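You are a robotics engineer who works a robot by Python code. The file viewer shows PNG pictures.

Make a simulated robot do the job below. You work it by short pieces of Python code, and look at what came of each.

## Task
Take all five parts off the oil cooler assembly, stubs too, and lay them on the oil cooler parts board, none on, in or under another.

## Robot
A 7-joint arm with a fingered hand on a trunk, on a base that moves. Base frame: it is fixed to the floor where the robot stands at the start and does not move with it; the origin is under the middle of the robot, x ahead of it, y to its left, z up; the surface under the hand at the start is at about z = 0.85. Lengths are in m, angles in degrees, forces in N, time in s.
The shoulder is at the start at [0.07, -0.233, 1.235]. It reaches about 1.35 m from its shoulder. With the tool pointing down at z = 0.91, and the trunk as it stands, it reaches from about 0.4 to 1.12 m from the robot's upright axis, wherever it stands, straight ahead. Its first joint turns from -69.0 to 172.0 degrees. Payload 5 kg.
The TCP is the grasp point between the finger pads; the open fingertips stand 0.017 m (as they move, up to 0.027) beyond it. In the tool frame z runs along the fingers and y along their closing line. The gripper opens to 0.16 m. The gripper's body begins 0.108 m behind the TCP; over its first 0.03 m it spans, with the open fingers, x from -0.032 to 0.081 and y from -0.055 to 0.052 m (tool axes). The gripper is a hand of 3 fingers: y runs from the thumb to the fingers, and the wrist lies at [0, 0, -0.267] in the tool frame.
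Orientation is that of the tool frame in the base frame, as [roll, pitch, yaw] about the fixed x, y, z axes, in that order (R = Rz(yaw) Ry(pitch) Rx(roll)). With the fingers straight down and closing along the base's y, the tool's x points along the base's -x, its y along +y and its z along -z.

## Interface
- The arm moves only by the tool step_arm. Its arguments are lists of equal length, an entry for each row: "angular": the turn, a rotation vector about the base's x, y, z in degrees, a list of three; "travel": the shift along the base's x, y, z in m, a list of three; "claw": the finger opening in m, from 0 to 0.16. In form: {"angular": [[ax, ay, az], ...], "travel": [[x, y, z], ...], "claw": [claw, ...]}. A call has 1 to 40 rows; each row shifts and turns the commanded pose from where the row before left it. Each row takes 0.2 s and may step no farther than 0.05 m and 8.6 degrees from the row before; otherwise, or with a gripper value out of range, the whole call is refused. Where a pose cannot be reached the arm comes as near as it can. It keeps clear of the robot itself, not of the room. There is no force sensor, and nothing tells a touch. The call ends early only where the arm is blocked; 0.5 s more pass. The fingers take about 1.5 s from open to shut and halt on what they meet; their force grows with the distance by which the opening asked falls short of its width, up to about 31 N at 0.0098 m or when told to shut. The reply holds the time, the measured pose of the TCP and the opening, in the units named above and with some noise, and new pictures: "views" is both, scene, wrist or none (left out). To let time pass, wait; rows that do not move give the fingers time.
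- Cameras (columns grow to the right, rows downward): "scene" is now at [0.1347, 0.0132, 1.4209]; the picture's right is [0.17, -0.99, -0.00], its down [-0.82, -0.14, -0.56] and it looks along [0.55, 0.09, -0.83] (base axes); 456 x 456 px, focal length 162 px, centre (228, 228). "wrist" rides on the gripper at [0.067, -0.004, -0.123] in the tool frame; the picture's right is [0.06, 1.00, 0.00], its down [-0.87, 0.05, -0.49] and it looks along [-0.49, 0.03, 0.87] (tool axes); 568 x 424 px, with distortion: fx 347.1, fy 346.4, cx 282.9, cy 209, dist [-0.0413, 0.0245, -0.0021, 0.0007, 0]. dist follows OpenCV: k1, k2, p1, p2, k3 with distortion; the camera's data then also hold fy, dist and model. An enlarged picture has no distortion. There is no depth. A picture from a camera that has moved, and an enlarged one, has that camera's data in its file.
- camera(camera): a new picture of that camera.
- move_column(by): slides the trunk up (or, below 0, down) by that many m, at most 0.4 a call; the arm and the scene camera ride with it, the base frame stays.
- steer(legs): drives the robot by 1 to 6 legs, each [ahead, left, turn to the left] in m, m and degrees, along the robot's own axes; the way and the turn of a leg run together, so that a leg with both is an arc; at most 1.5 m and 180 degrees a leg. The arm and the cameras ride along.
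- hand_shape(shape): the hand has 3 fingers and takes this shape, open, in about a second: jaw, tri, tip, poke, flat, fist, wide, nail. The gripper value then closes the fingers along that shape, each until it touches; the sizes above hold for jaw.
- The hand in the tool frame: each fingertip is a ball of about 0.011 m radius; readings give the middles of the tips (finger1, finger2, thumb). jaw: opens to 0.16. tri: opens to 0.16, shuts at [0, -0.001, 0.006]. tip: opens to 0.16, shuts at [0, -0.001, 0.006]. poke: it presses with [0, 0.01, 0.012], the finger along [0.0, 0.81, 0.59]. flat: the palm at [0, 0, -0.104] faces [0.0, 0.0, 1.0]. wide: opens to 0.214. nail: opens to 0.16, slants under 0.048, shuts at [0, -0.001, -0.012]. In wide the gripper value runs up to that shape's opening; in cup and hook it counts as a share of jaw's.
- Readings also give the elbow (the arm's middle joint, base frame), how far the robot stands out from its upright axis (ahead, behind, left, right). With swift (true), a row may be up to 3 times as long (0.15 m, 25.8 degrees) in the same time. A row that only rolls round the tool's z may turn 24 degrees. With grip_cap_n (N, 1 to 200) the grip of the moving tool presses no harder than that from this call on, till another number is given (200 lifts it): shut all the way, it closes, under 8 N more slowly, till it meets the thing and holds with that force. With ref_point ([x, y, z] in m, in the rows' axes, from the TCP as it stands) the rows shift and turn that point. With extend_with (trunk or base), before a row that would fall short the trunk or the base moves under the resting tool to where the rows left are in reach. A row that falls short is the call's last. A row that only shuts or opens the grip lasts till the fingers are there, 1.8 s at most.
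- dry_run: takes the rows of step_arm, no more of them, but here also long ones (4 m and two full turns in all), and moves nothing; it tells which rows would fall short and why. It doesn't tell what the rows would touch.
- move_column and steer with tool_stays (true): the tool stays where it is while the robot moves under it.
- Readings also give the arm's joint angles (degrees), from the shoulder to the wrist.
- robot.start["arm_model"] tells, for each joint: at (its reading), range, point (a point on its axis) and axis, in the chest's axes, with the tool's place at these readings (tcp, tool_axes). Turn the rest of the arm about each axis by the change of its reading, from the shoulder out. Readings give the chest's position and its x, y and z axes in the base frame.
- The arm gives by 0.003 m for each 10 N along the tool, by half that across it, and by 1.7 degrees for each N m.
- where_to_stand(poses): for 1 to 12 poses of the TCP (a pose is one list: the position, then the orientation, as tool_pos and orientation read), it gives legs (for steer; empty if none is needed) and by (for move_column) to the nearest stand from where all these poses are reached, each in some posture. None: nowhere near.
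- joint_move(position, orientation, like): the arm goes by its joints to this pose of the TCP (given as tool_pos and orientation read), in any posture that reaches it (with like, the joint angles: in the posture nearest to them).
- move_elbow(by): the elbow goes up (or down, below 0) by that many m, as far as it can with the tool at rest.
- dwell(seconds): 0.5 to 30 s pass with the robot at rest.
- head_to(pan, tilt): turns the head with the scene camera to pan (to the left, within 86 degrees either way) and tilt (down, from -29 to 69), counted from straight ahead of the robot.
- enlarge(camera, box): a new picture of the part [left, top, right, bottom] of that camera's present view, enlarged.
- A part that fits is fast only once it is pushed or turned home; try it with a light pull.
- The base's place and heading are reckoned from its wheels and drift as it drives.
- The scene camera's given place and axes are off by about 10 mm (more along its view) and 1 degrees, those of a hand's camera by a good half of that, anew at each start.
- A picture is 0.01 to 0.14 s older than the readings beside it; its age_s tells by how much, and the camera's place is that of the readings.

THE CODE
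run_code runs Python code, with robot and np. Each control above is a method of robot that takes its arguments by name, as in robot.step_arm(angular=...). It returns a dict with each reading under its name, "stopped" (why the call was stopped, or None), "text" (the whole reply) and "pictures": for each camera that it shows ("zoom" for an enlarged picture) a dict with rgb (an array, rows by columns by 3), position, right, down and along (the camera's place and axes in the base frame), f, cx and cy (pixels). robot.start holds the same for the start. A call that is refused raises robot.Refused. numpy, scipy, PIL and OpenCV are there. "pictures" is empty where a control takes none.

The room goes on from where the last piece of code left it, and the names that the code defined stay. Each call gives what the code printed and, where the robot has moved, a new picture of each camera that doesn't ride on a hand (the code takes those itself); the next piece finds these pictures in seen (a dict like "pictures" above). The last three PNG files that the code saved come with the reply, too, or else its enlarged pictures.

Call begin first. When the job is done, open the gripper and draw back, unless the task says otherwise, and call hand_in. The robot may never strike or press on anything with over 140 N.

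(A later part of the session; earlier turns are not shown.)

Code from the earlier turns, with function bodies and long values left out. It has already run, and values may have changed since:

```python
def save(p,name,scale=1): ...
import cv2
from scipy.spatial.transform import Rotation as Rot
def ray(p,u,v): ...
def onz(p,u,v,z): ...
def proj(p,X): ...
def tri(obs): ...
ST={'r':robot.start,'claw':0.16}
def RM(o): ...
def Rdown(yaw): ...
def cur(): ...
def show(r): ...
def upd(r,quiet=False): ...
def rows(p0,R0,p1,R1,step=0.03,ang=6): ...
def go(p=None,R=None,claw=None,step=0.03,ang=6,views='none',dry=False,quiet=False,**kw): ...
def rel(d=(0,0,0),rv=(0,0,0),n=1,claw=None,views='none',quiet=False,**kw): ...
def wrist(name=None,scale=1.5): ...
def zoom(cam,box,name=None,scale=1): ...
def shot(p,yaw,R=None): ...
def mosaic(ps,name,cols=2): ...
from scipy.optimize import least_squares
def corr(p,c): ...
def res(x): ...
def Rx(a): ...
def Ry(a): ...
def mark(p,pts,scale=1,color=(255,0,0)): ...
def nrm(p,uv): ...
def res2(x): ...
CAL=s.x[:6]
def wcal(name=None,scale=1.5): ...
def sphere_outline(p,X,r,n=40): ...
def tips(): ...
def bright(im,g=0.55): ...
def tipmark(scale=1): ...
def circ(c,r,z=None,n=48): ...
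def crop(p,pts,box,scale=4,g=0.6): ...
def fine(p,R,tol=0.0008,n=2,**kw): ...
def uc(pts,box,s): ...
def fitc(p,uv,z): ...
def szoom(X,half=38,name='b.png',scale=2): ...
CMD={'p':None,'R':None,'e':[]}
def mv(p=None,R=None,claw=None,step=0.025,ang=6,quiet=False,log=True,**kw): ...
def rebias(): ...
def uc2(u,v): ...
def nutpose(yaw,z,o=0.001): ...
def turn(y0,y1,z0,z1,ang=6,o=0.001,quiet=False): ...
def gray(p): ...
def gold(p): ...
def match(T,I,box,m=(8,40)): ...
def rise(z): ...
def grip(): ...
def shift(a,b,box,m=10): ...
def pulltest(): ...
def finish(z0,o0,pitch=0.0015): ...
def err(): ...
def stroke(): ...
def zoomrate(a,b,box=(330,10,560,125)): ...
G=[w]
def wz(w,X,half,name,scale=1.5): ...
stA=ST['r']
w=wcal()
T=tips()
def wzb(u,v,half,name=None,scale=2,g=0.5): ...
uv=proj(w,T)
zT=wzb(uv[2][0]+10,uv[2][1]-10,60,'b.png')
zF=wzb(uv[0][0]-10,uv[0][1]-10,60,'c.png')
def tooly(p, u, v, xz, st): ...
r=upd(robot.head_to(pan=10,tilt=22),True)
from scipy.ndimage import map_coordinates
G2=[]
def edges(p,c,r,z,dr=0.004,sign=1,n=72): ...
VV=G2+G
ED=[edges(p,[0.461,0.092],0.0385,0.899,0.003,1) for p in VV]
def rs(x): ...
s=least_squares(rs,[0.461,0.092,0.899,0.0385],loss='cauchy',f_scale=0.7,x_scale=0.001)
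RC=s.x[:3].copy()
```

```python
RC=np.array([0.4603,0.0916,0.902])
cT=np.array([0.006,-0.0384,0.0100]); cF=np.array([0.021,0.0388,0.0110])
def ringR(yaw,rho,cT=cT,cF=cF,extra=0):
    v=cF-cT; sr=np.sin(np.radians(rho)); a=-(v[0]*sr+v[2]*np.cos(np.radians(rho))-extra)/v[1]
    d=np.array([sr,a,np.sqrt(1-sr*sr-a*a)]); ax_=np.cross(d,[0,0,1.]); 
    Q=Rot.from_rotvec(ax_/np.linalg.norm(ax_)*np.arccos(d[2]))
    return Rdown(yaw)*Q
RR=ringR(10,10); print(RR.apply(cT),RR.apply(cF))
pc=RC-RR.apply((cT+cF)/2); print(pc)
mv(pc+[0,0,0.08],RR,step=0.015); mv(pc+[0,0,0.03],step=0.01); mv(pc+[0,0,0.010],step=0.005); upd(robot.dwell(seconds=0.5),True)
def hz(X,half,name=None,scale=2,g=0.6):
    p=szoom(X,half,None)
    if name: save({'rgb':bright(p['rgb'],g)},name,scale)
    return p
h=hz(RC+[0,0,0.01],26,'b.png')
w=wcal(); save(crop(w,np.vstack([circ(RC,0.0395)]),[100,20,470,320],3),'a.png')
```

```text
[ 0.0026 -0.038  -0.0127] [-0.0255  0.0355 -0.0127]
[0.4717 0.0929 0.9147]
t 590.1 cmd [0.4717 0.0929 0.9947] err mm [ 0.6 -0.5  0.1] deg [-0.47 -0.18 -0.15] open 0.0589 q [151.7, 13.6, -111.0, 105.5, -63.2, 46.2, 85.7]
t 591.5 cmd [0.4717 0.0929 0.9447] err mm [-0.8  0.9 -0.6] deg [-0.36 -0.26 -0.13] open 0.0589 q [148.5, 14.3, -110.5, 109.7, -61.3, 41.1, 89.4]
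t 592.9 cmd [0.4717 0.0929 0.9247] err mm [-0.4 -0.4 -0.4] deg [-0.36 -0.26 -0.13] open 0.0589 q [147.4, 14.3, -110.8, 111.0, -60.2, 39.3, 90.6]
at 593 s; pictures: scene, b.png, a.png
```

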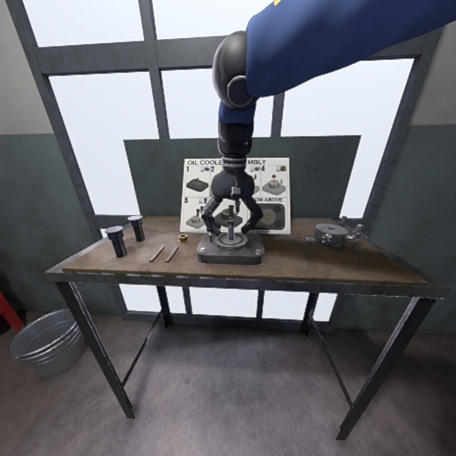

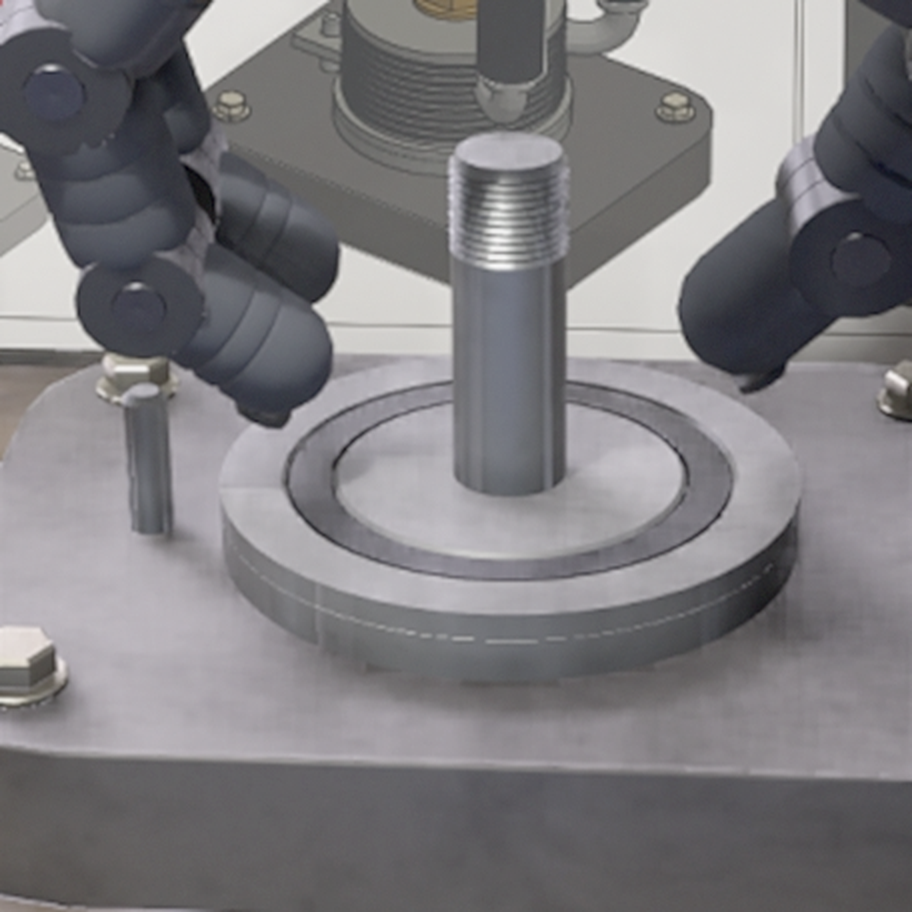

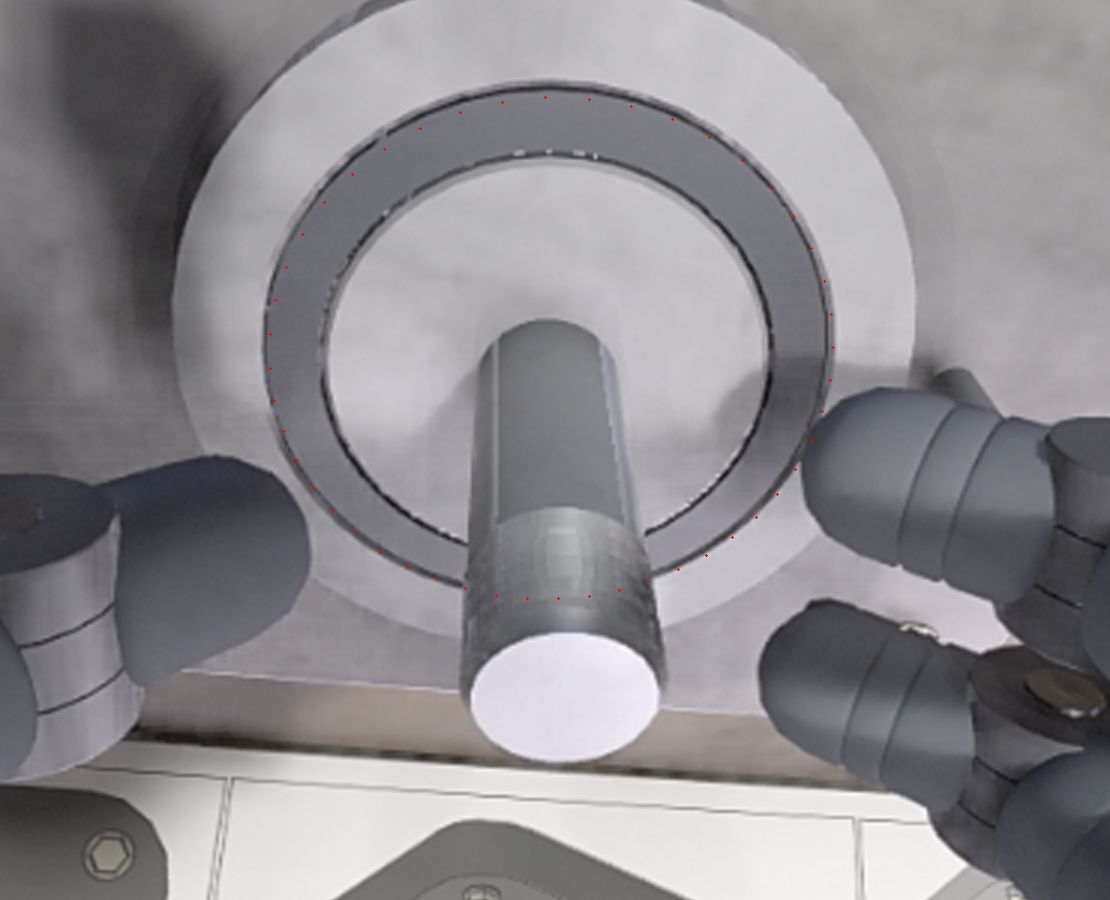

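```python
upd(robot.head_to(pan=-25,tilt=22),True)
def rect(X,hw,hh,ppm=10,g=0.6,cam='scene',base=None):
    # enlarged picture, redrawn as if the camera looked straight at X (upright), ppm pixels per mm
    p=base if base is not None else robot.camera(camera=cam)['pictures'][cam]
    o=np.array(p['position']); a=X-o; L=np.linalg.norm(a); a/=L; r=np.cross(a,[0,0,1.]); r/=np.linalg.norm(r); d=np.cross(a,r)
    cs=np.array([X+sx*hw*r+sy*hh*d for sx in(-1,1) for sy in(-1,1)]); uv=proj(p,cs)
    c=(uv.max(0)+uv.min(0))/2; half=max((uv.max(0)-uv.min(0)).max()/2+1,8)
    z=zoom(cam,[c[0]-half,c[1]-half,c[0]+half,c[1]+half])
    W,Hh=int(2*hw*1000*ppm),int(2*hh*1000*ppm)
    cs=np.array([X+sx*hw*r+sy*hh*d for sx,sy in((-1,-1),(1,-1),(1,1),(-1,1))])
    M_=cv2.getPerspectiveTransform(proj(z,cs).astype(np.float32),np.float32([[0,0],[W,0],[W,Hh],[0,Hh]]))
    im=cv2.warpPerspective(np.asarray(z['rgb']).astype(np.uint8),M_,(W,Hh),flags=cv2.INTER_CUBIC)
    return {'rgb':bright(im,g)}
mv(claw=0.056,log=False); robot.dwell(seconds=0.8); mv(pc+[0,0,0.005],step=0.0025); upd(robot.dwell(seconds=0.5),True); print(ST['r']['opening'],ST['r']['fingertips'])
save(rect(RC+[0,0,0.008],0.07,0.04,8),'a.png')
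```

```text
t 595.5 cmd [0.4717 0.0929 0.9247] err mm [-0.4 -0.5 -0.8] deg [-0.36 -0.26 -0.13] open 0.0568 q [147.4, 14.3, -110.8, 111.1, -60.3, 39.3, 90.7]
t 597.1 cmd [0.4717 0.0929 0.9197] err mm [ 0.3 -1.4  0.6] deg [-0.36 -0.26 -0.13] open 0.0561 q [147.0, 14.3, -110.7, 111.4, -60.2, 38.9, 90.9]
0.0561 [[0.0143, 0.0378, -0.0057], [-0.0153, 0.0379, -0.0058], [-0.0002, -0.04, -0.0064]]
at 598 s; pictures: scene, a.png
```

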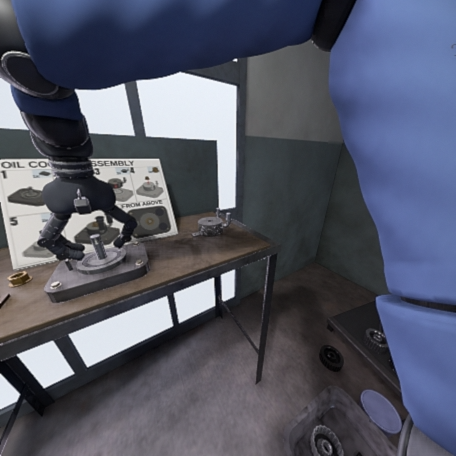

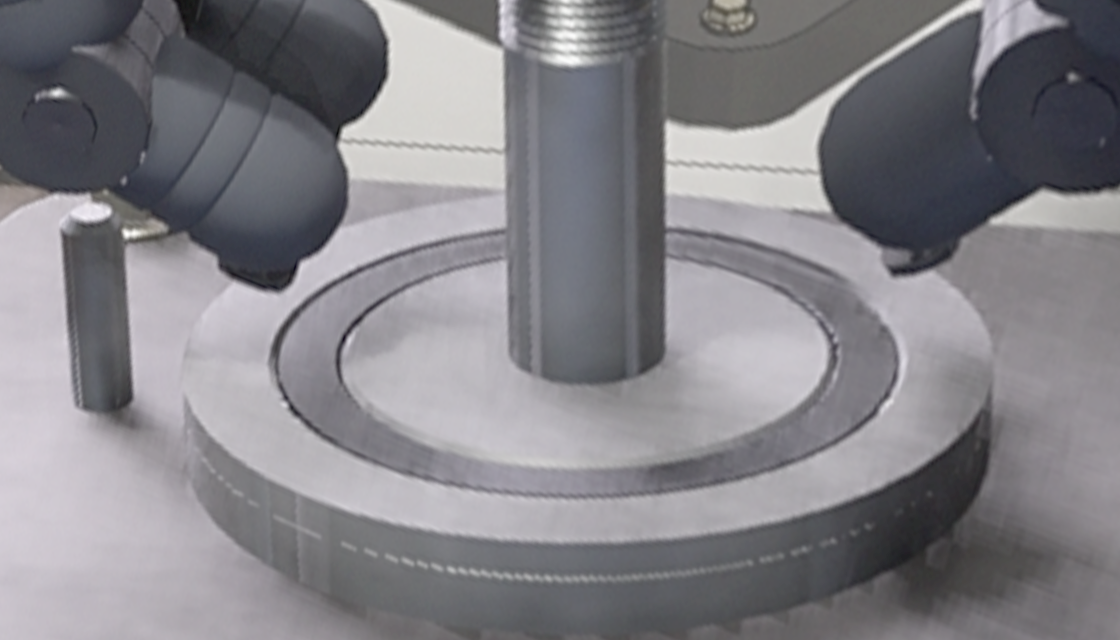

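```python
def ringfit(show=None):
    st=upd(robot.dwell(seconds=0.5),True); w=wcal(); u,v=proj(w,RC)[0]; z=wzb(u,max(v,105),135,None)
    c=RC.copy()
    for dr in (0.004,0.0015):
        e1=edges(z,c,0.0395,c[2],dr,1,120); e2=edges(z,c,0.0297,c[2],dr,-1,120)
        def f(x):
            o=[]
            for e,r in ((e1,0.0394),(e2,x[3])):
                X=np.array([onz(z,a,b,x[2]) for a,b in e]); o+=list((np.linalg.norm(X[:,:2]-x[:2],axis=1)-r)*1000)
            return np.array(o)
        s=least_squares(f,np.r_[c,0.0297],loss='cauchy',f_scale=0.25,x_scale=0.001); c=s.x[:3]
    P0,R=cur(); ct=R.inv().apply(c-P0)
    if show: save(crop(z,np.vstack([circ(c,0.0394),circ(c,s.x[3])]),[0,0,568,424],2),show)
    print('ring centre base',c,'r_in',round(s.x[3],4),'in tool',ct); return c,ct
c,ct=ringfit('a.png')
dz=np.array([0,0,-0.0023]); P0,R=cur()
for n,q in (('thumb',cT+dz+[0,0.0025,0]),('finger',cF+dz-[0,0.0025,0])): print(n,P0+R.apply(q)-c)
```

```text
ring centre base [0.4603 0.092  0.9032] r_in 0.0305 in tool [0.0143 0.0019 0.015 ]
thumb [ 0.0134 -0.0363  0.0072]
finger [-0.0136  0.0323  0.0064]
at 598 s; pictures: scene, a.png
```

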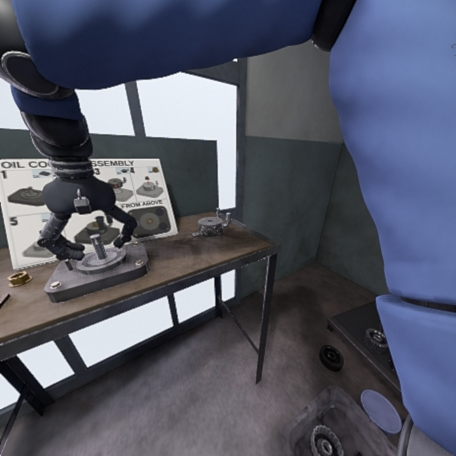

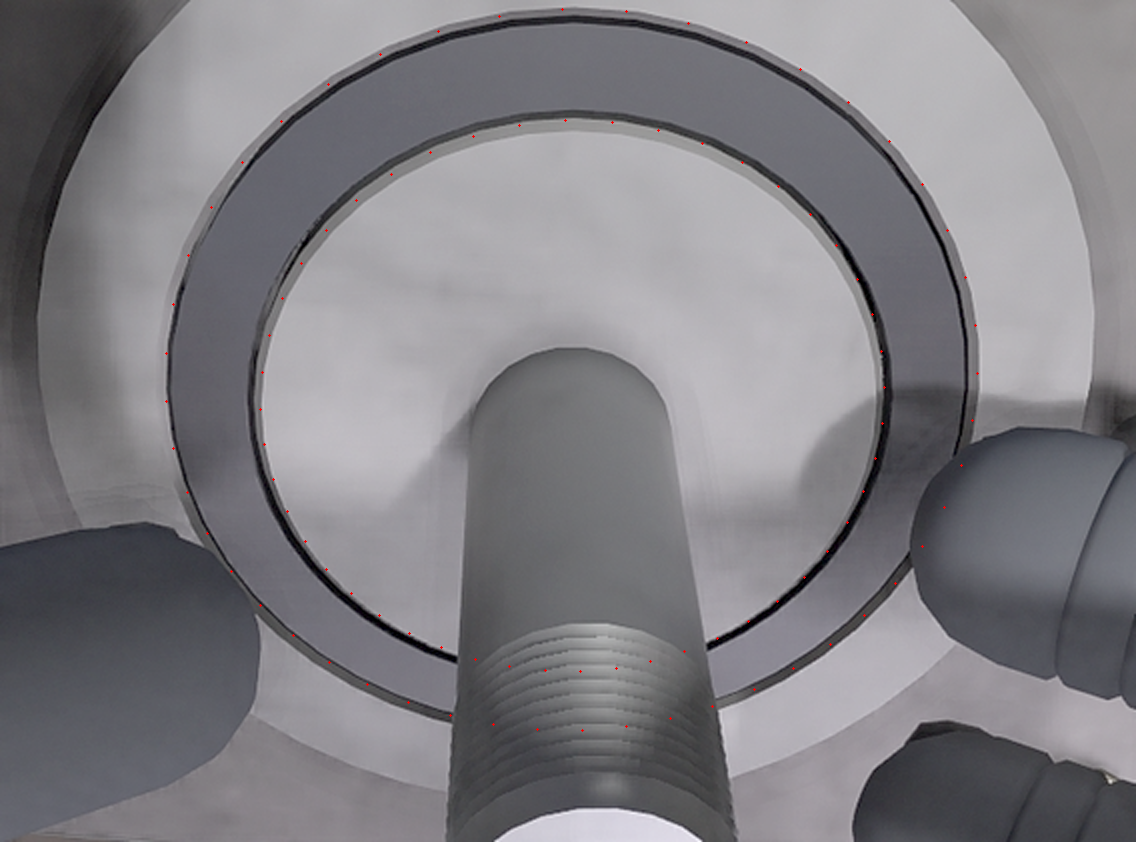

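```python
RR2=ringR(10,10,extra=-0.001); print(RR2.apply(cT),RR2.apply(cF))
mid=(cT+cF)/2+dz
pc2=CMD['p']+RR.apply(mid)-RR2.apply(mid)
mv(claw=0.057,log=False); robot.dwell(seconds=1.0)
mv(pc2+[-0.001,0,-0.0045],RR2,step=0.0015); c,ct=ringfit('a.png'); print(ST['r']['opening'],ST['r']['fingertips'])
XV=RC+[0,-0.003,0.004]
save(rect(XV,0.07,0.03,8),'b.png')
```

```text
[ 0.0026 -0.0378 -0.0132] [-0.0255  0.0356 -0.0122]
t 598.4 cmd [0.4717 0.0929 0.9197] err mm [ 0.3 -1.4  0.7] deg [-0.36 -0.26 -0.13] open 0.056 q [147.0, 14.3, -110.8, 111.4, -60.2, 38.8, 90.9]
t 600.6 cmd [0.4707 0.0927 0.9152] err mm [-0.1 -0.9 -1. ] deg [-0.33 -0.16 -0.26] open 0.0561 q [146.4, 14.9, -110.5, 111.9, -59.7, 38.3, 91.4]
ring centre base [0.4596 0.0915 0.9042] r_in 0.0305 in tool [0.0125 0.001  0.0079]
0.0561 [[0.0139, 0.0385, -0.0043], [-0.0153, 0.0394, -0.0044], [0.001, -0.0404, -0.0061]]
at 601 s; pictures: scene, a.png, b.png
```

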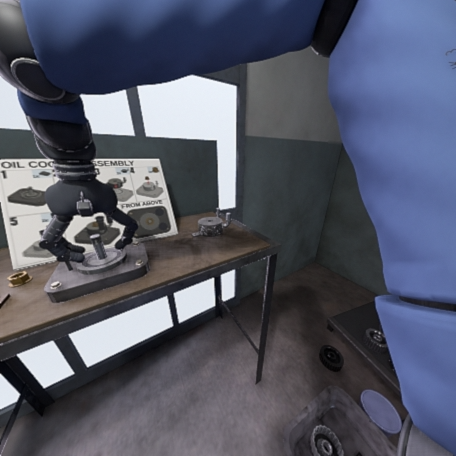

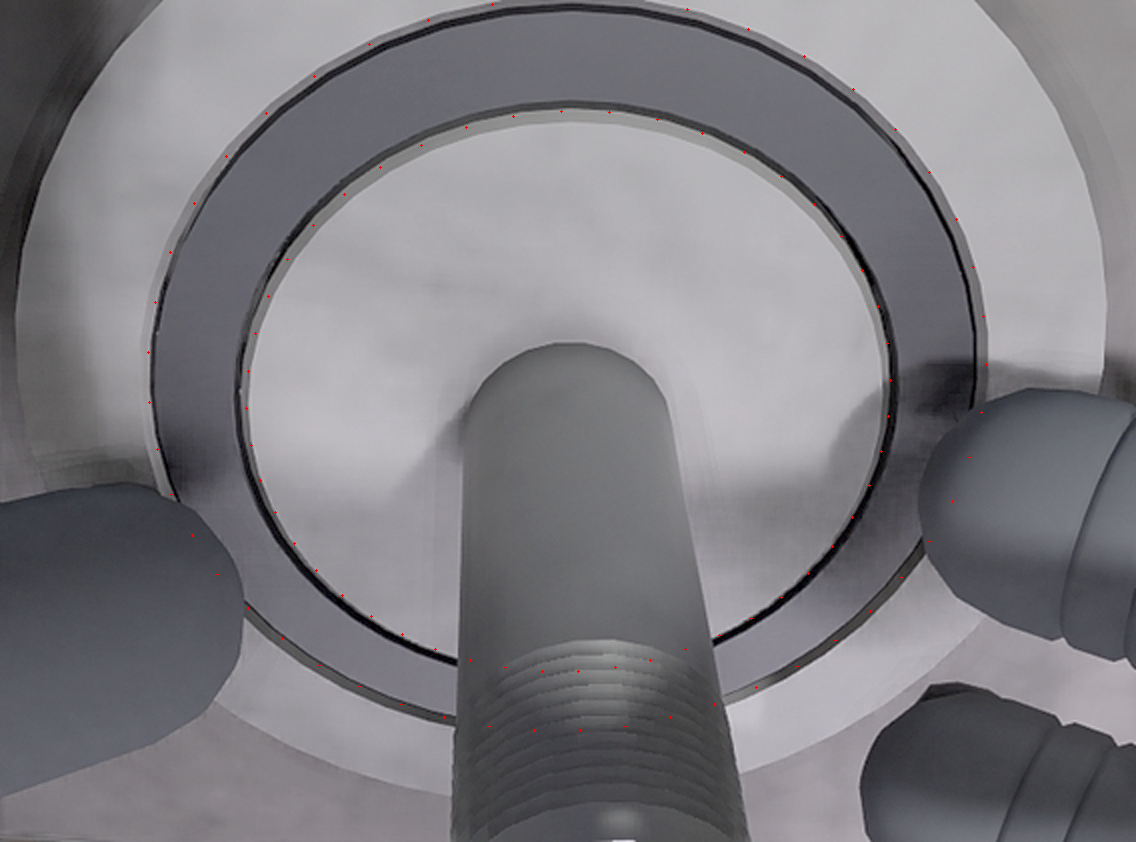

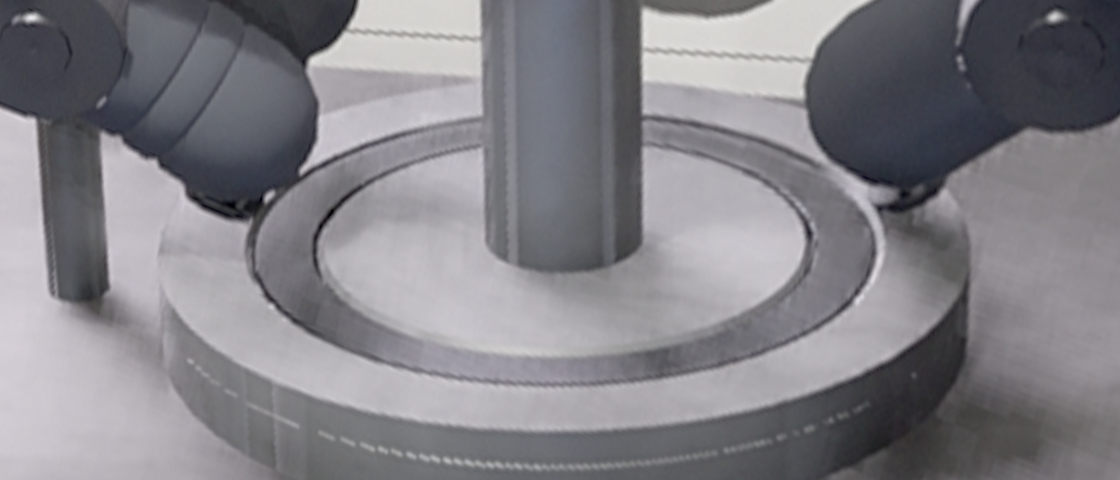

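```python
def tm(a,b,box,m=24):
    l,t,r,bb=box; A=gray(a);B=gray(b)
    res=cv2.matchTemplate(B[t-m:bb+m,l-m:r+m],A[t:bb,l:r],cv2.TM_CCOEFF_NORMED); _,s,_,(x,y)=cv2.minMaxLoc(res); return (x-m,y-m,round(s,2))
def hv_(): return rect(XV,0.07,0.03,8)
a=hv_(); ims=[a]
for i in range(5):
    mv(CMD['p']+[0,0,-0.001],log=False,quiet=True); robot.dwell(seconds=0.5); b=hv_(); ims.append(b)
    print(i,CMD['p'][2].round(4),'finger',tm(a,b,(150,40,320,170)),'thumb',tm(a,b,(800,40,960,150)),'seat',tm(a,b,(470,240,660,400))); a=b
mosaic([{'rgb':x['rgb'][100:330]} for x in ims[1:]],'a.png',1)
```

```text
0 0.9142 finger (5, 8, 0.93) thumb (4, 7, 0.98) seat (0, 0, 1.0)
1 0.9132 finger (-2, 8, 0.96) thumb (-3, 5, 0.98) seat (0, 0, 1.0)
2 0.9122 finger (-1, 6, 0.98) thumb (-2, 3, 0.99) seat (0, 0, 1.0)
3 0.9112 finger (0, 0, 1.0) thumb (0, 0, 1.0) seat (0, 0, 1.0)
4 0.9102 finger (4, 8, 0.98) thumb (-6, -1, 0.99) seat (0, 0, 1.0)
at 606 s; pictures: scene, a.png
```

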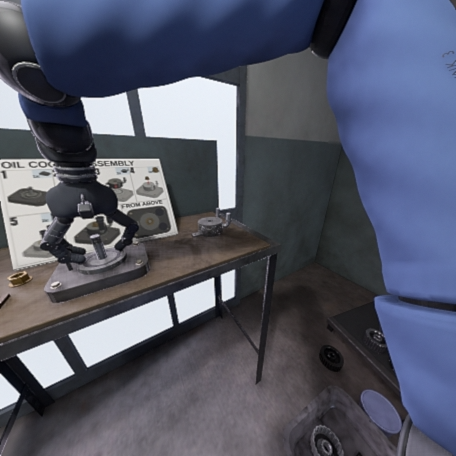

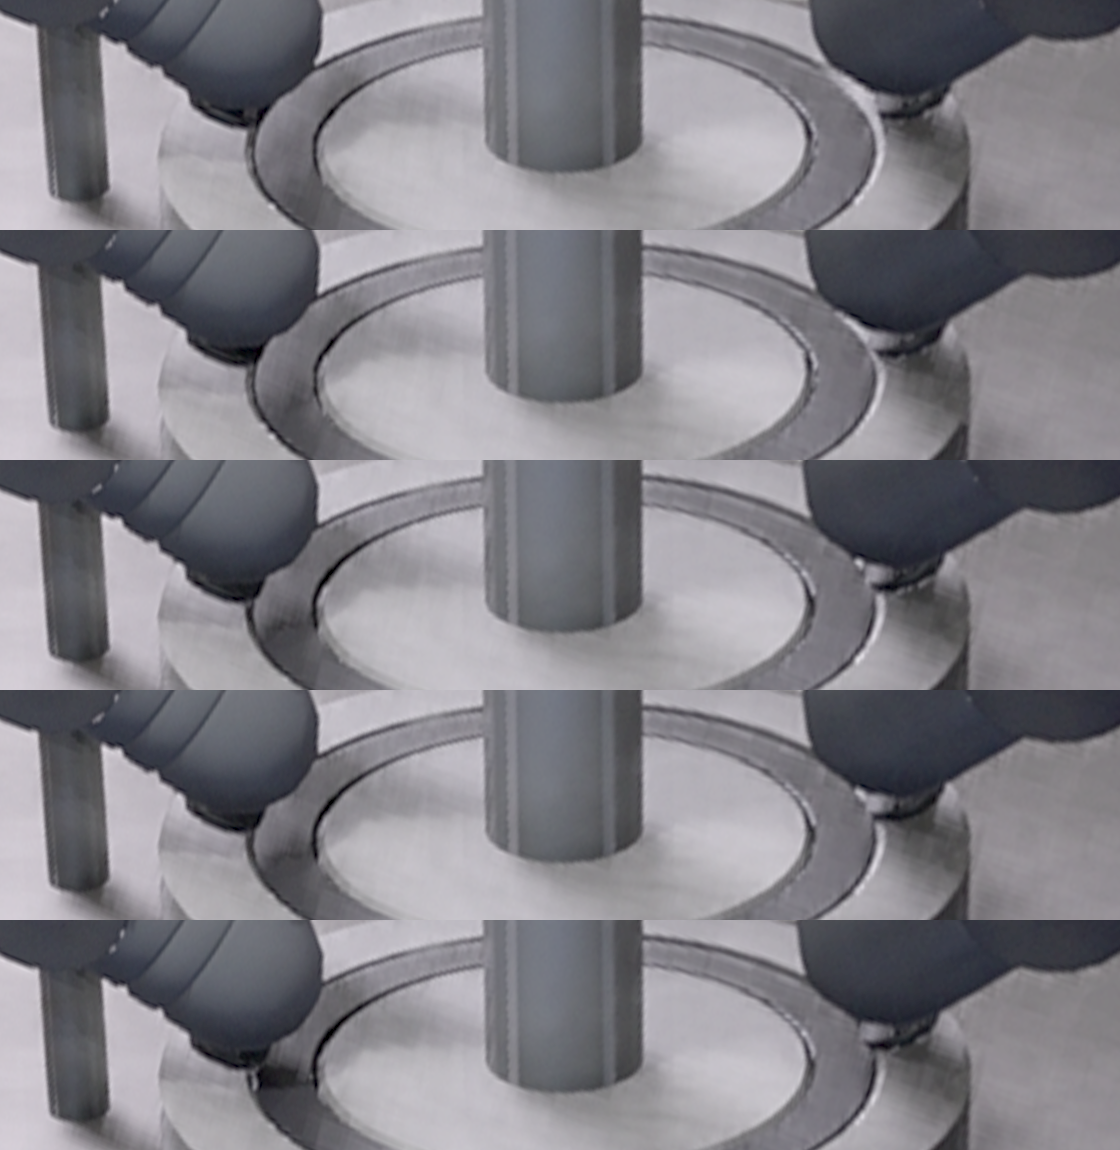

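```python
r=upd(robot.dwell(seconds=0.5)); print(r['fingertips'],err())
w=wcal(); T=tips(); uv=proj(w,T); print(uv)
def both(name):
    a=wzb(uv[2][0]+22,uv[2][1]-28,48,None); b=wzb(uv[0][0]-12,uv[0][1]-26,48,None)
    mosaic([{'rgb':bright(x['rgb'],0.5)} for x in (a,b)],name); return a,b
both('a.png')
mosaic([rect(RC+Rdown(19).apply([0,0.038,-0.003]),0.016,0.014,18),rect(RC+Rdown(19).apply([0,-0.043,-0.003]),0.016,0.014,18)],'b.png')
```

```text
t 606.4 pos [0.4714, 0.0918, 0.9106] ori [177.2, 10.1, -170.4] open 0.0565 q [146.2, 14.7, -110.5, 112.1, -59.8, 38.0, 91.5] stopped None
[[0.0139, 0.0385, -0.0043], [-0.0153, 0.0394, -0.0044], [0.0003, -0.0409, -0.0072]] [ 0.0007 -0.0009  0.0004 -0.6248 -0.2077 -0.2124]
[[380.4044 178.1006]
 [368.4705 243.0262]
 [166.0885 202.6509]]
at 606 s; pictures: scene, a.png, b.png
```

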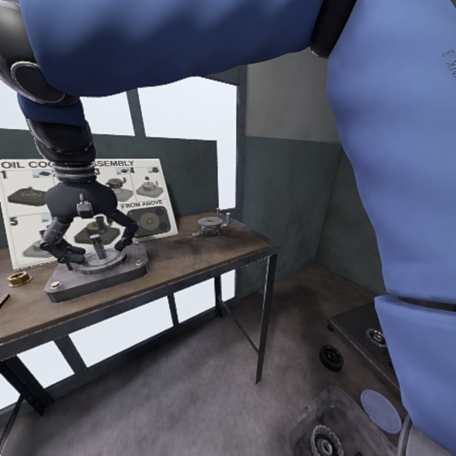

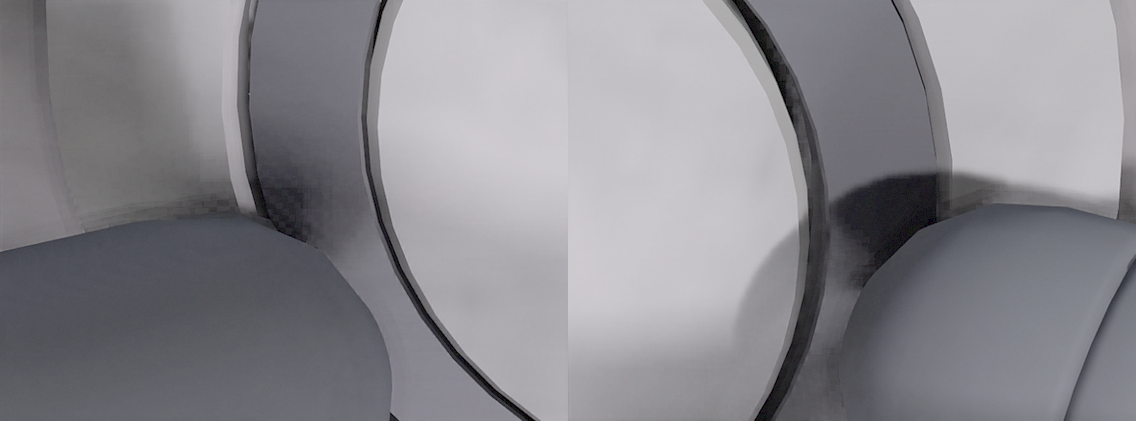

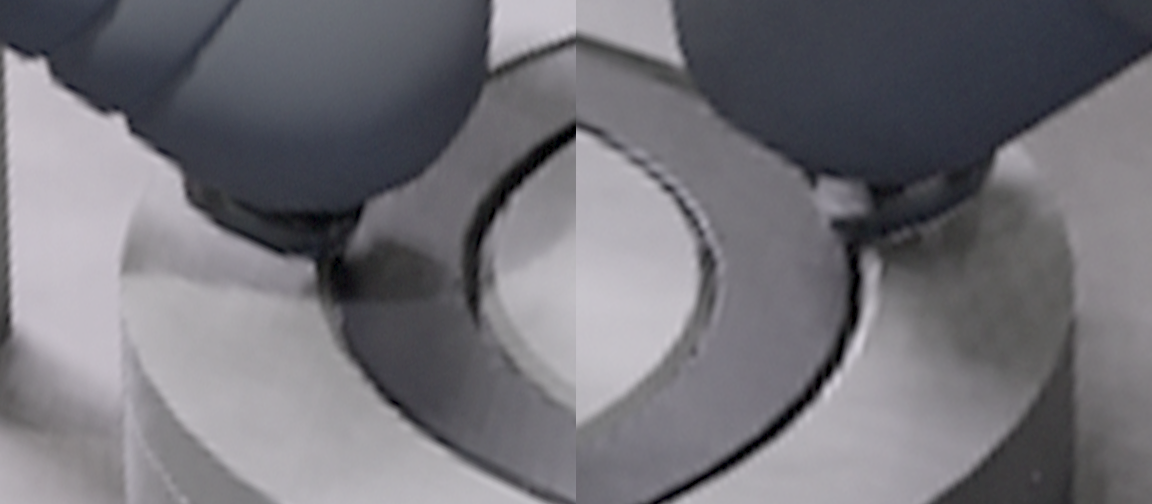

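```python
def pitch_about(q,dzf):
    # turn the hand about tool point q so that the finger corner sinks by dzf
    R=CMD['R']; v=R.apply(cF-cT); axis=np.cross([0,0,1.],v); axis/=np.linalg.norm(axis)
    Q=Rot.from_rotvec(axis*dzf/np.linalg.norm(v)); R2=Q*R
    return CMD['p']+R.apply(q)-R2.apply(q),R2
def pair(name=None):
    x=[rect(RC+Rdown(19).apply([0,0.038,-0.003]),0.016,0.011,18),rect(RC+Rdown(19).apply([0,-0.043,-0.003]),0.016,0.011,18)]
    p={'rgb':np.hstack([i['rgb'] for i in x])}
    if name: save(p,name)
    return p
p_,R_=pitch_about(cT+dz,0.0013); print(R_.apply(cF-cT),CMD['R'].apply(cF-cT))
a=hv_(); mv(p_,R_,log=False); robot.dwell(seconds=0.6); b=hv_()
print('finger',tm(a,b,(150,60,320,190)),'thumb',tm(a,b,(800,40,960,150)))
print(upd(robot.dwell(seconds=0.5),True)['fingertips']); both('a.png'); pair('b.png')
```

```text
[-0.0282  0.0734 -0.0003] [-0.0282  0.0734  0.001 ]
t 606.8 cmd [0.4707 0.0929 0.9096] err mm [ 0.8 -1.1  0.8] deg [ 0.02 -0.22 -0.17] open 0.0565 q [146.3, 14.6, -110.5, 112.1, -59.9, 37.8, 91.5]
finger (0, 6, 0.98) thumb (-2, -1, 0.98)
[[0.0147, 0.0385, -0.0042], [-0.0153, 0.0394, -0.0044], [0.0002, -0.0387, -0.0072]]
at 608 s; pictures: scene, a.png, b.png
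```

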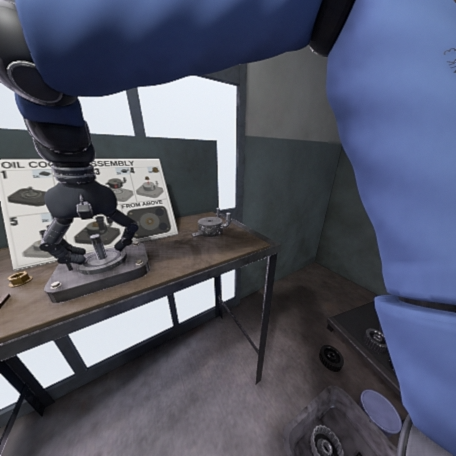

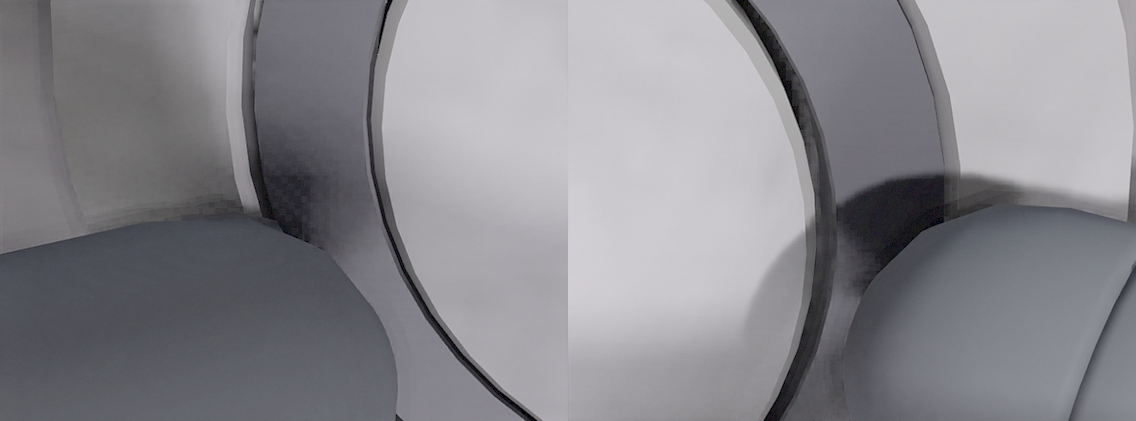

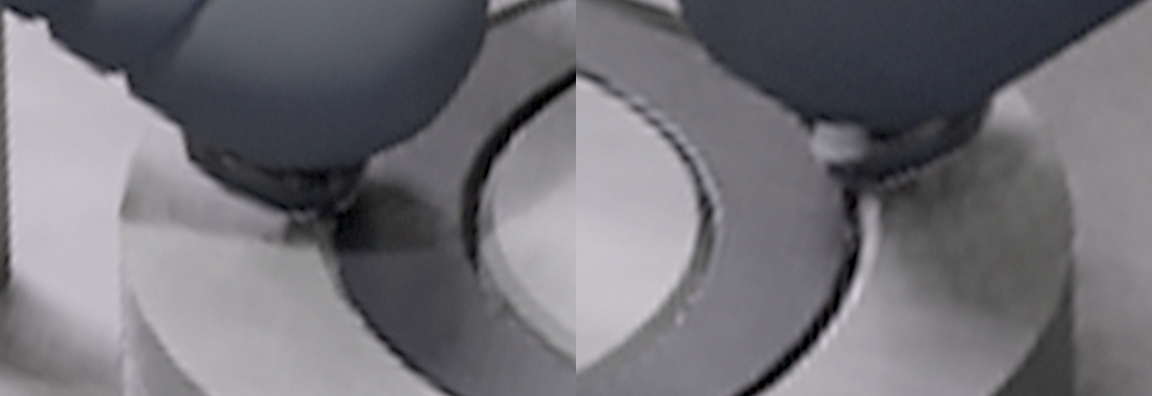

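```python
ims=[]
mv(CMD['p']+[0,0,-0.0007],log=False); robot.dwell(seconds=0.6); ims.append(pair())
mv(claw=0.0,log=False,grip_cap_n=3); r=upd(robot.dwell(seconds=1.0)); print(r['fingertips']); ims.append(pair())
both('a.png'); mosaic(ims,'b.png',1)
```

```text
t 608.3 cmd [0.4707 0.0929 0.9089] err mm [ 0.7 -1.   1.3] deg [-0.21 -0.05 -0.2 ] open 0.0561 q [146.3, 14.4, -110.6, 112.1, -60.0, 37.8, 91.5]
t 609.6 cmd [0.4707 0.0929 0.9089] err mm [-0.5  0.2 -0.3] deg [-0.08 -0.23 -0.08] open 0.0455 q [146.2, 14.5, -110.5, 112.3, -59.9, 37.5, 91.7]
t 610.6 pos [0.4701, 0.0935, 0.9088] ori [177.6, 10.4, -170.2] open 0.0152 q [146.2, 14.5, -110.5, 112.3, -59.9, 37.5, 91.7] stopped None
[[0.0154, 0.0166, -0.0112], [-0.0152, 0.0145, -0.0116], [0.0003, -0.0222, -0.0121]]
at 611 s; pictures: scene, a.png, b.png
```

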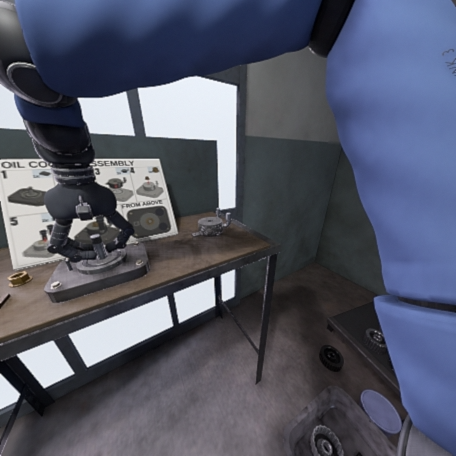

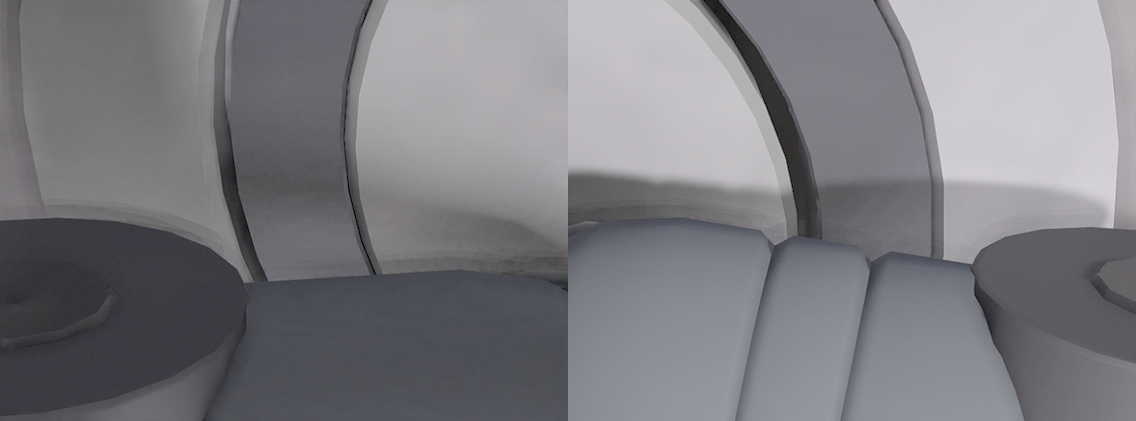

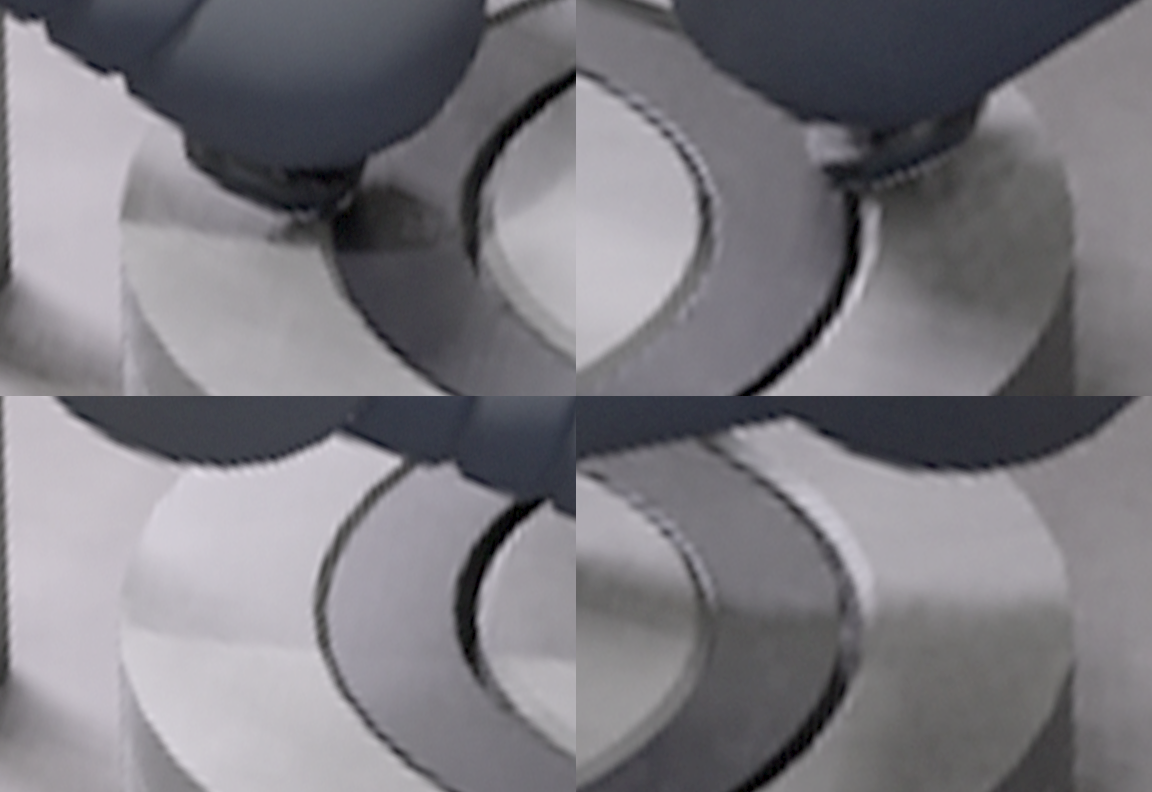

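```python
P_touch=CMD['p'].copy(); R_touch=CMD['R']
mv(claw=0.04,log=False); robot.dwell(seconds=0.8)
p_,R_=pitch_about(cT+dz,-0.004)
mv(p_+[0,0,0.008],R_,step=0.004,log=False)
mv(claw=0.064,log=False); robot.dwell(seconds=0.8); mv(claw=0.0585,log=False); r=upd(robot.dwell(seconds=1.0)); print(r['fingertips'])
U=R_.apply(cF-cT); U[2]=0; U/=np.linalg.norm(U)
mv(p_+[0,0,0.0045],step=0.002,log=False); robot.dwell(seconds=0.6)
XT=RC+Rdown(19).apply([0,-0.040,-0.003])
def tv(): return rect(XT,0.018,0.012,16)
def wT(): return {'rgb':bright(wzb(188,175,48,None)['rgb'],0.5)}
def view2():
    a=tv()['rgb']; b=wT()['rgb'][20:404]; return {'rgb':np.hstack([a,b])}
save(view2(),'a.png')
```

```text
t 611.7 cmd [0.4707 0.0929 0.9089] err mm [-0.5  0.2 -0.3] deg [-0.08 -0.23 -0.08] open 0.0405 q [146.2, 14.5, -110.5, 112.3, -59.9, 37.5, 91.7]
t 613.4 cmd [0.4709 0.0924 0.9187] err mm [-0.2 -0.1  1.1] deg [-0.39 -0.16 -0.23] open 0.0404 q [145.6, 16.3, -109.8, 111.9, -59.2, 38.4, 91.7]
t 614.7 cmd [0.4709 0.0924 0.9187] err mm [ 0.3 -0.6  0.6] deg [-0.21 -0.03 -0.2 ] open 0.0632 q [145.6, 16.3, -109.8, 111.9, -59.1, 38.4, 91.6]
t 620.7 cmd [0.4709 0.0924 0.9187] err mm [ 0.5 -0.5  0.7] deg [-0.21 -0.03 -0.2 ] open 0.063 q [145.6, 16.3, -109.8, 111.9, -59.2, 38.4, 91.6]
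t 621.7 pos [0.4714, 0.0919, 0.9194] ori [174.8, 9.6, -170.8] open 0.063 q [145.6, 16.3, -109.8, 111.9, -59.2, 38.4, 91.6] stopped None
[[0.0152, 0.0399, 0.0003], [-0.0152, 0.0417, 0.0003], [-0.0001, -0.0406, -0.0015]]
t 622.4 cmd [0.4709 0.0924 0.9152] err mm [0.7 0.3 2.7] deg [-0.52  0.02 -0.15] open 0.063 q [146.0, 16.0, -110.3, 111.9, -58.7, 38.5, 91.7]
at 623 s; pictures: scene, a.png
```

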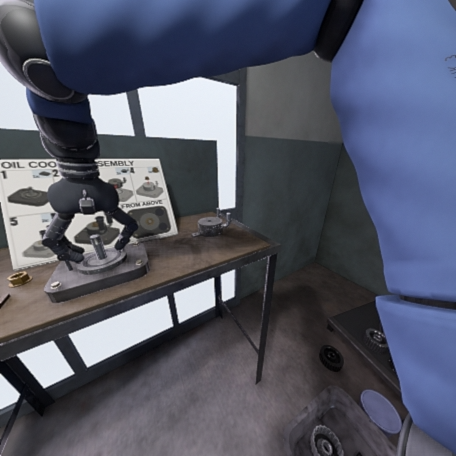

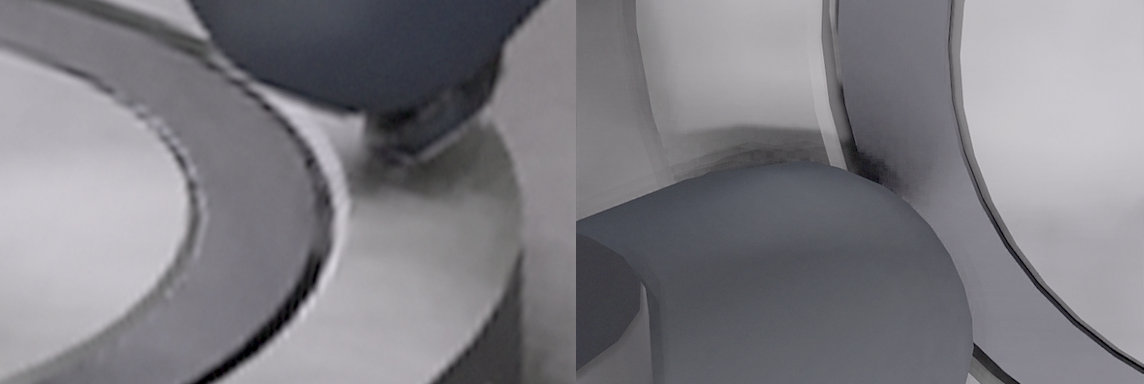

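```python
mv(p_+[0,0,0.009],step=0.003,log=False)
mv(claw=0.057,log=False,grip_cap_n=200); r=upd(robot.dwell(seconds=1.0)); print(r['fingertips'])
mv(p_+[0,0,0.004],step=0.002,log=False); robot.dwell(seconds=0.6)
save(view2(),'a.png')
```

```text
t 623.9 cmd [0.4709 0.0924 0.9197] err mm [-0.4 -0.7 -0.3] deg [-0.29 -0.14 -0.22] open 0.0631 q [146.0, 16.3, -110.1, 111.9, -58.7, 38.6, 91.7]
t 624.8 cmd [0.4709 0.0924 0.9197] err mm [-0.4 -0.7 -0.4] deg [-0.29 -0.14 -0.22] open 0.059 q [145.9, 16.3, -110.1, 111.9, -58.7, 38.6, 91.7]
t 625.8 pos [0.4705, 0.0917, 0.9193] ori [174.9, 9.7, -170.8] open 0.0569 q [145.9, 16.3, -110.1, 111.9, -58.7, 38.6, 91.7] stopped None
[[0.0146, 0.0385, -0.0056], [-0.0151, 0.0397, -0.0056], [0.0, -0.0397, -0.0059]]
t 626.6 cmd [0.4709 0.0924 0.9147] err mm [-0.1  0.2 -1.5] deg [-0.29 -0.14 -0.22] open 0.0569 q [145.6, 16.3, -110.0, 112.4, -58.6, 38.1, 92.1]
at 627 s; pictures: scene, a.png
```

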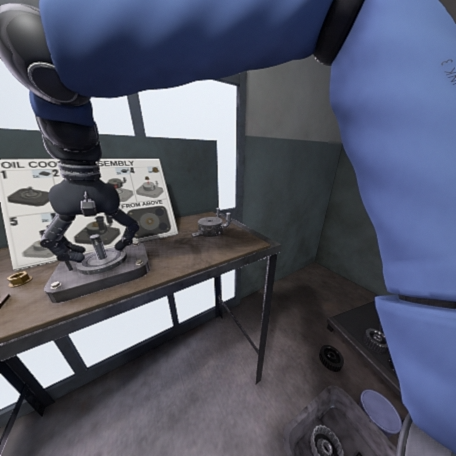

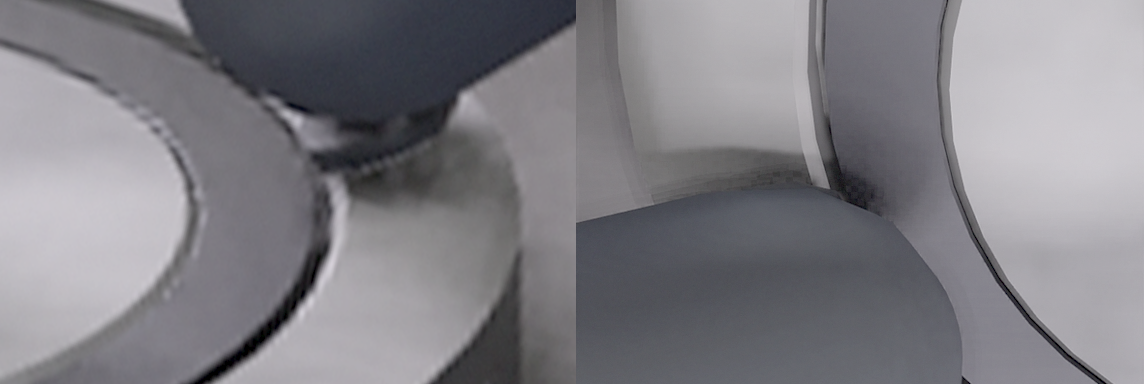

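```python
ims=[]
def st_(d,lab=''):
    mv(CMD['p']+d,step=0.001,log=False,quiet=True); r=upd(robot.dwell(seconds=0.5),True); v=view2(); 
    im=np.ascontiguousarray(v['rgb']); cv2.putText(im,lab,(5,30),0,1,(255,255,0),2); ims.append({'rgb':im[60:330]}); print(lab,np.round(err()[:3]*1000,1),r['fingertips'][2])
Z_=np.array([0,0,1.])
st_(-0.0008*U-0.002*Z_,'down2')
st_(-0.002*Z_,'down4')
st_(0.0015*U,'push1.5')
st_(0.0015*U,'push3')
mosaic(ims,'a.png',1)
```

```text
down2 [0.7 0.6 0.4] [0.0005, -0.0398, -0.0069]
down4 [0.1 0.8 0.9] [0.0005, -0.0398, -0.0069]
push1.5 [-0.7  0.4  0.7] [0.0001, -0.0406, -0.0068]
push3 [ 1.5 -1.2  1.5] [0.0001, -0.0406, -0.0068]
at 632 s; pictures: scene, a.png
```

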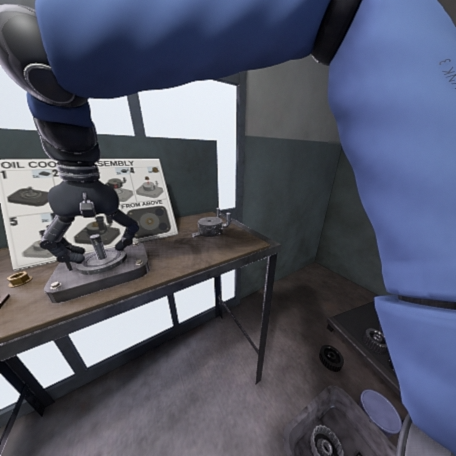

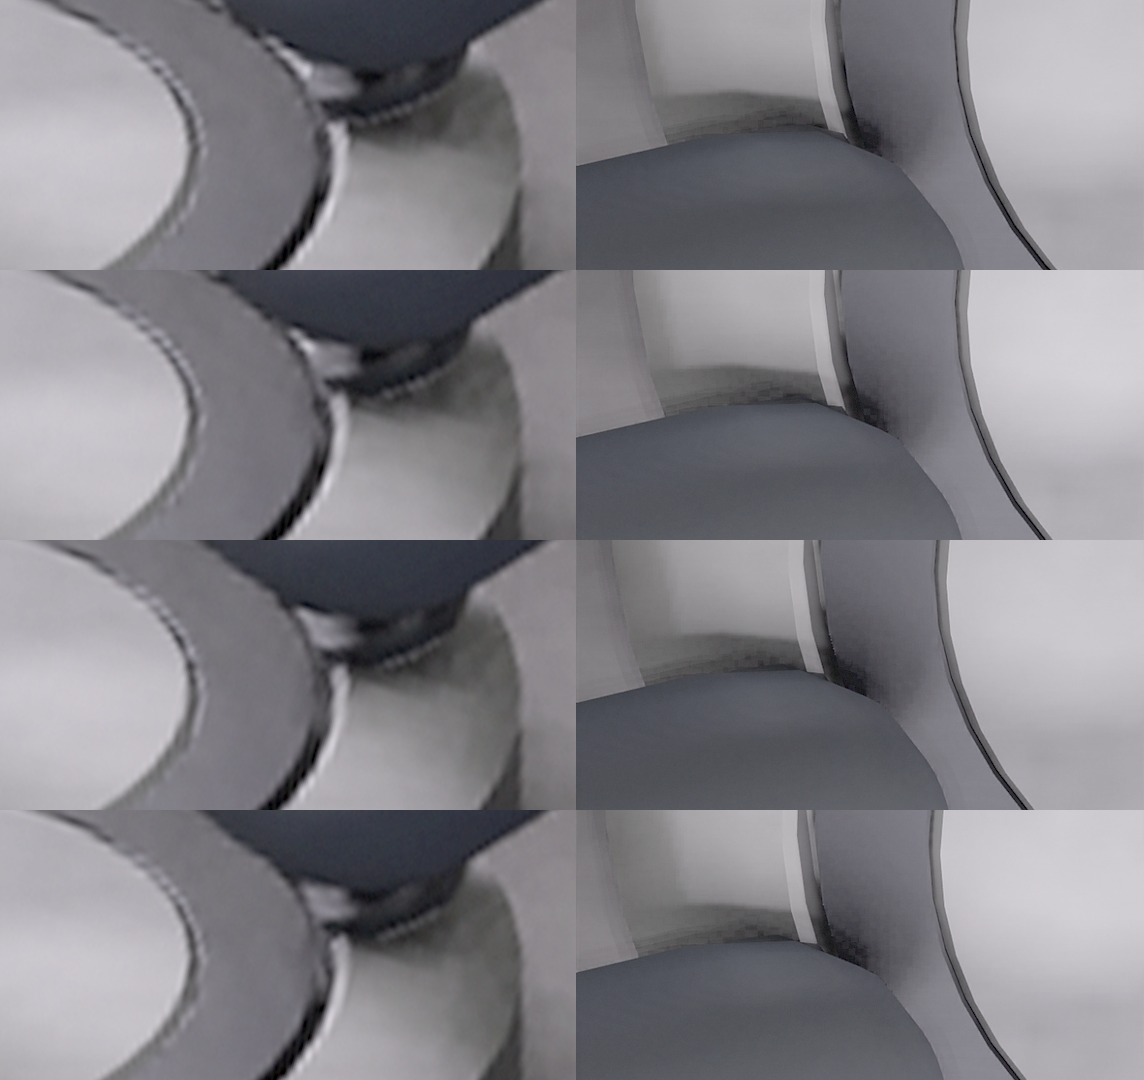

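```python
ims=[]
for i in range(5): st_(0.001*Z_+0.0002*U,'up%d'%(i+1))
mosaic(ims,'a.png',1)
```

```text
up1 [1.3 0.8 0.6] [0.0003, -0.0411, -0.0059]
up2 [ 1.7  0.4 -0.4] [0.0003, -0.0411, -0.0059]
up3 [ 1.8  0.3 -1.4] [0.0003, -0.0411, -0.0059]
up4 [ 0.9 -0.6 -2.3] [0.0003, -0.0411, -0.0059]
up5 [ 1.1 -1.5 -1.4] [0.0003, -0.0411, -0.0059]
at 638 s; pictures: scene, a.png
```

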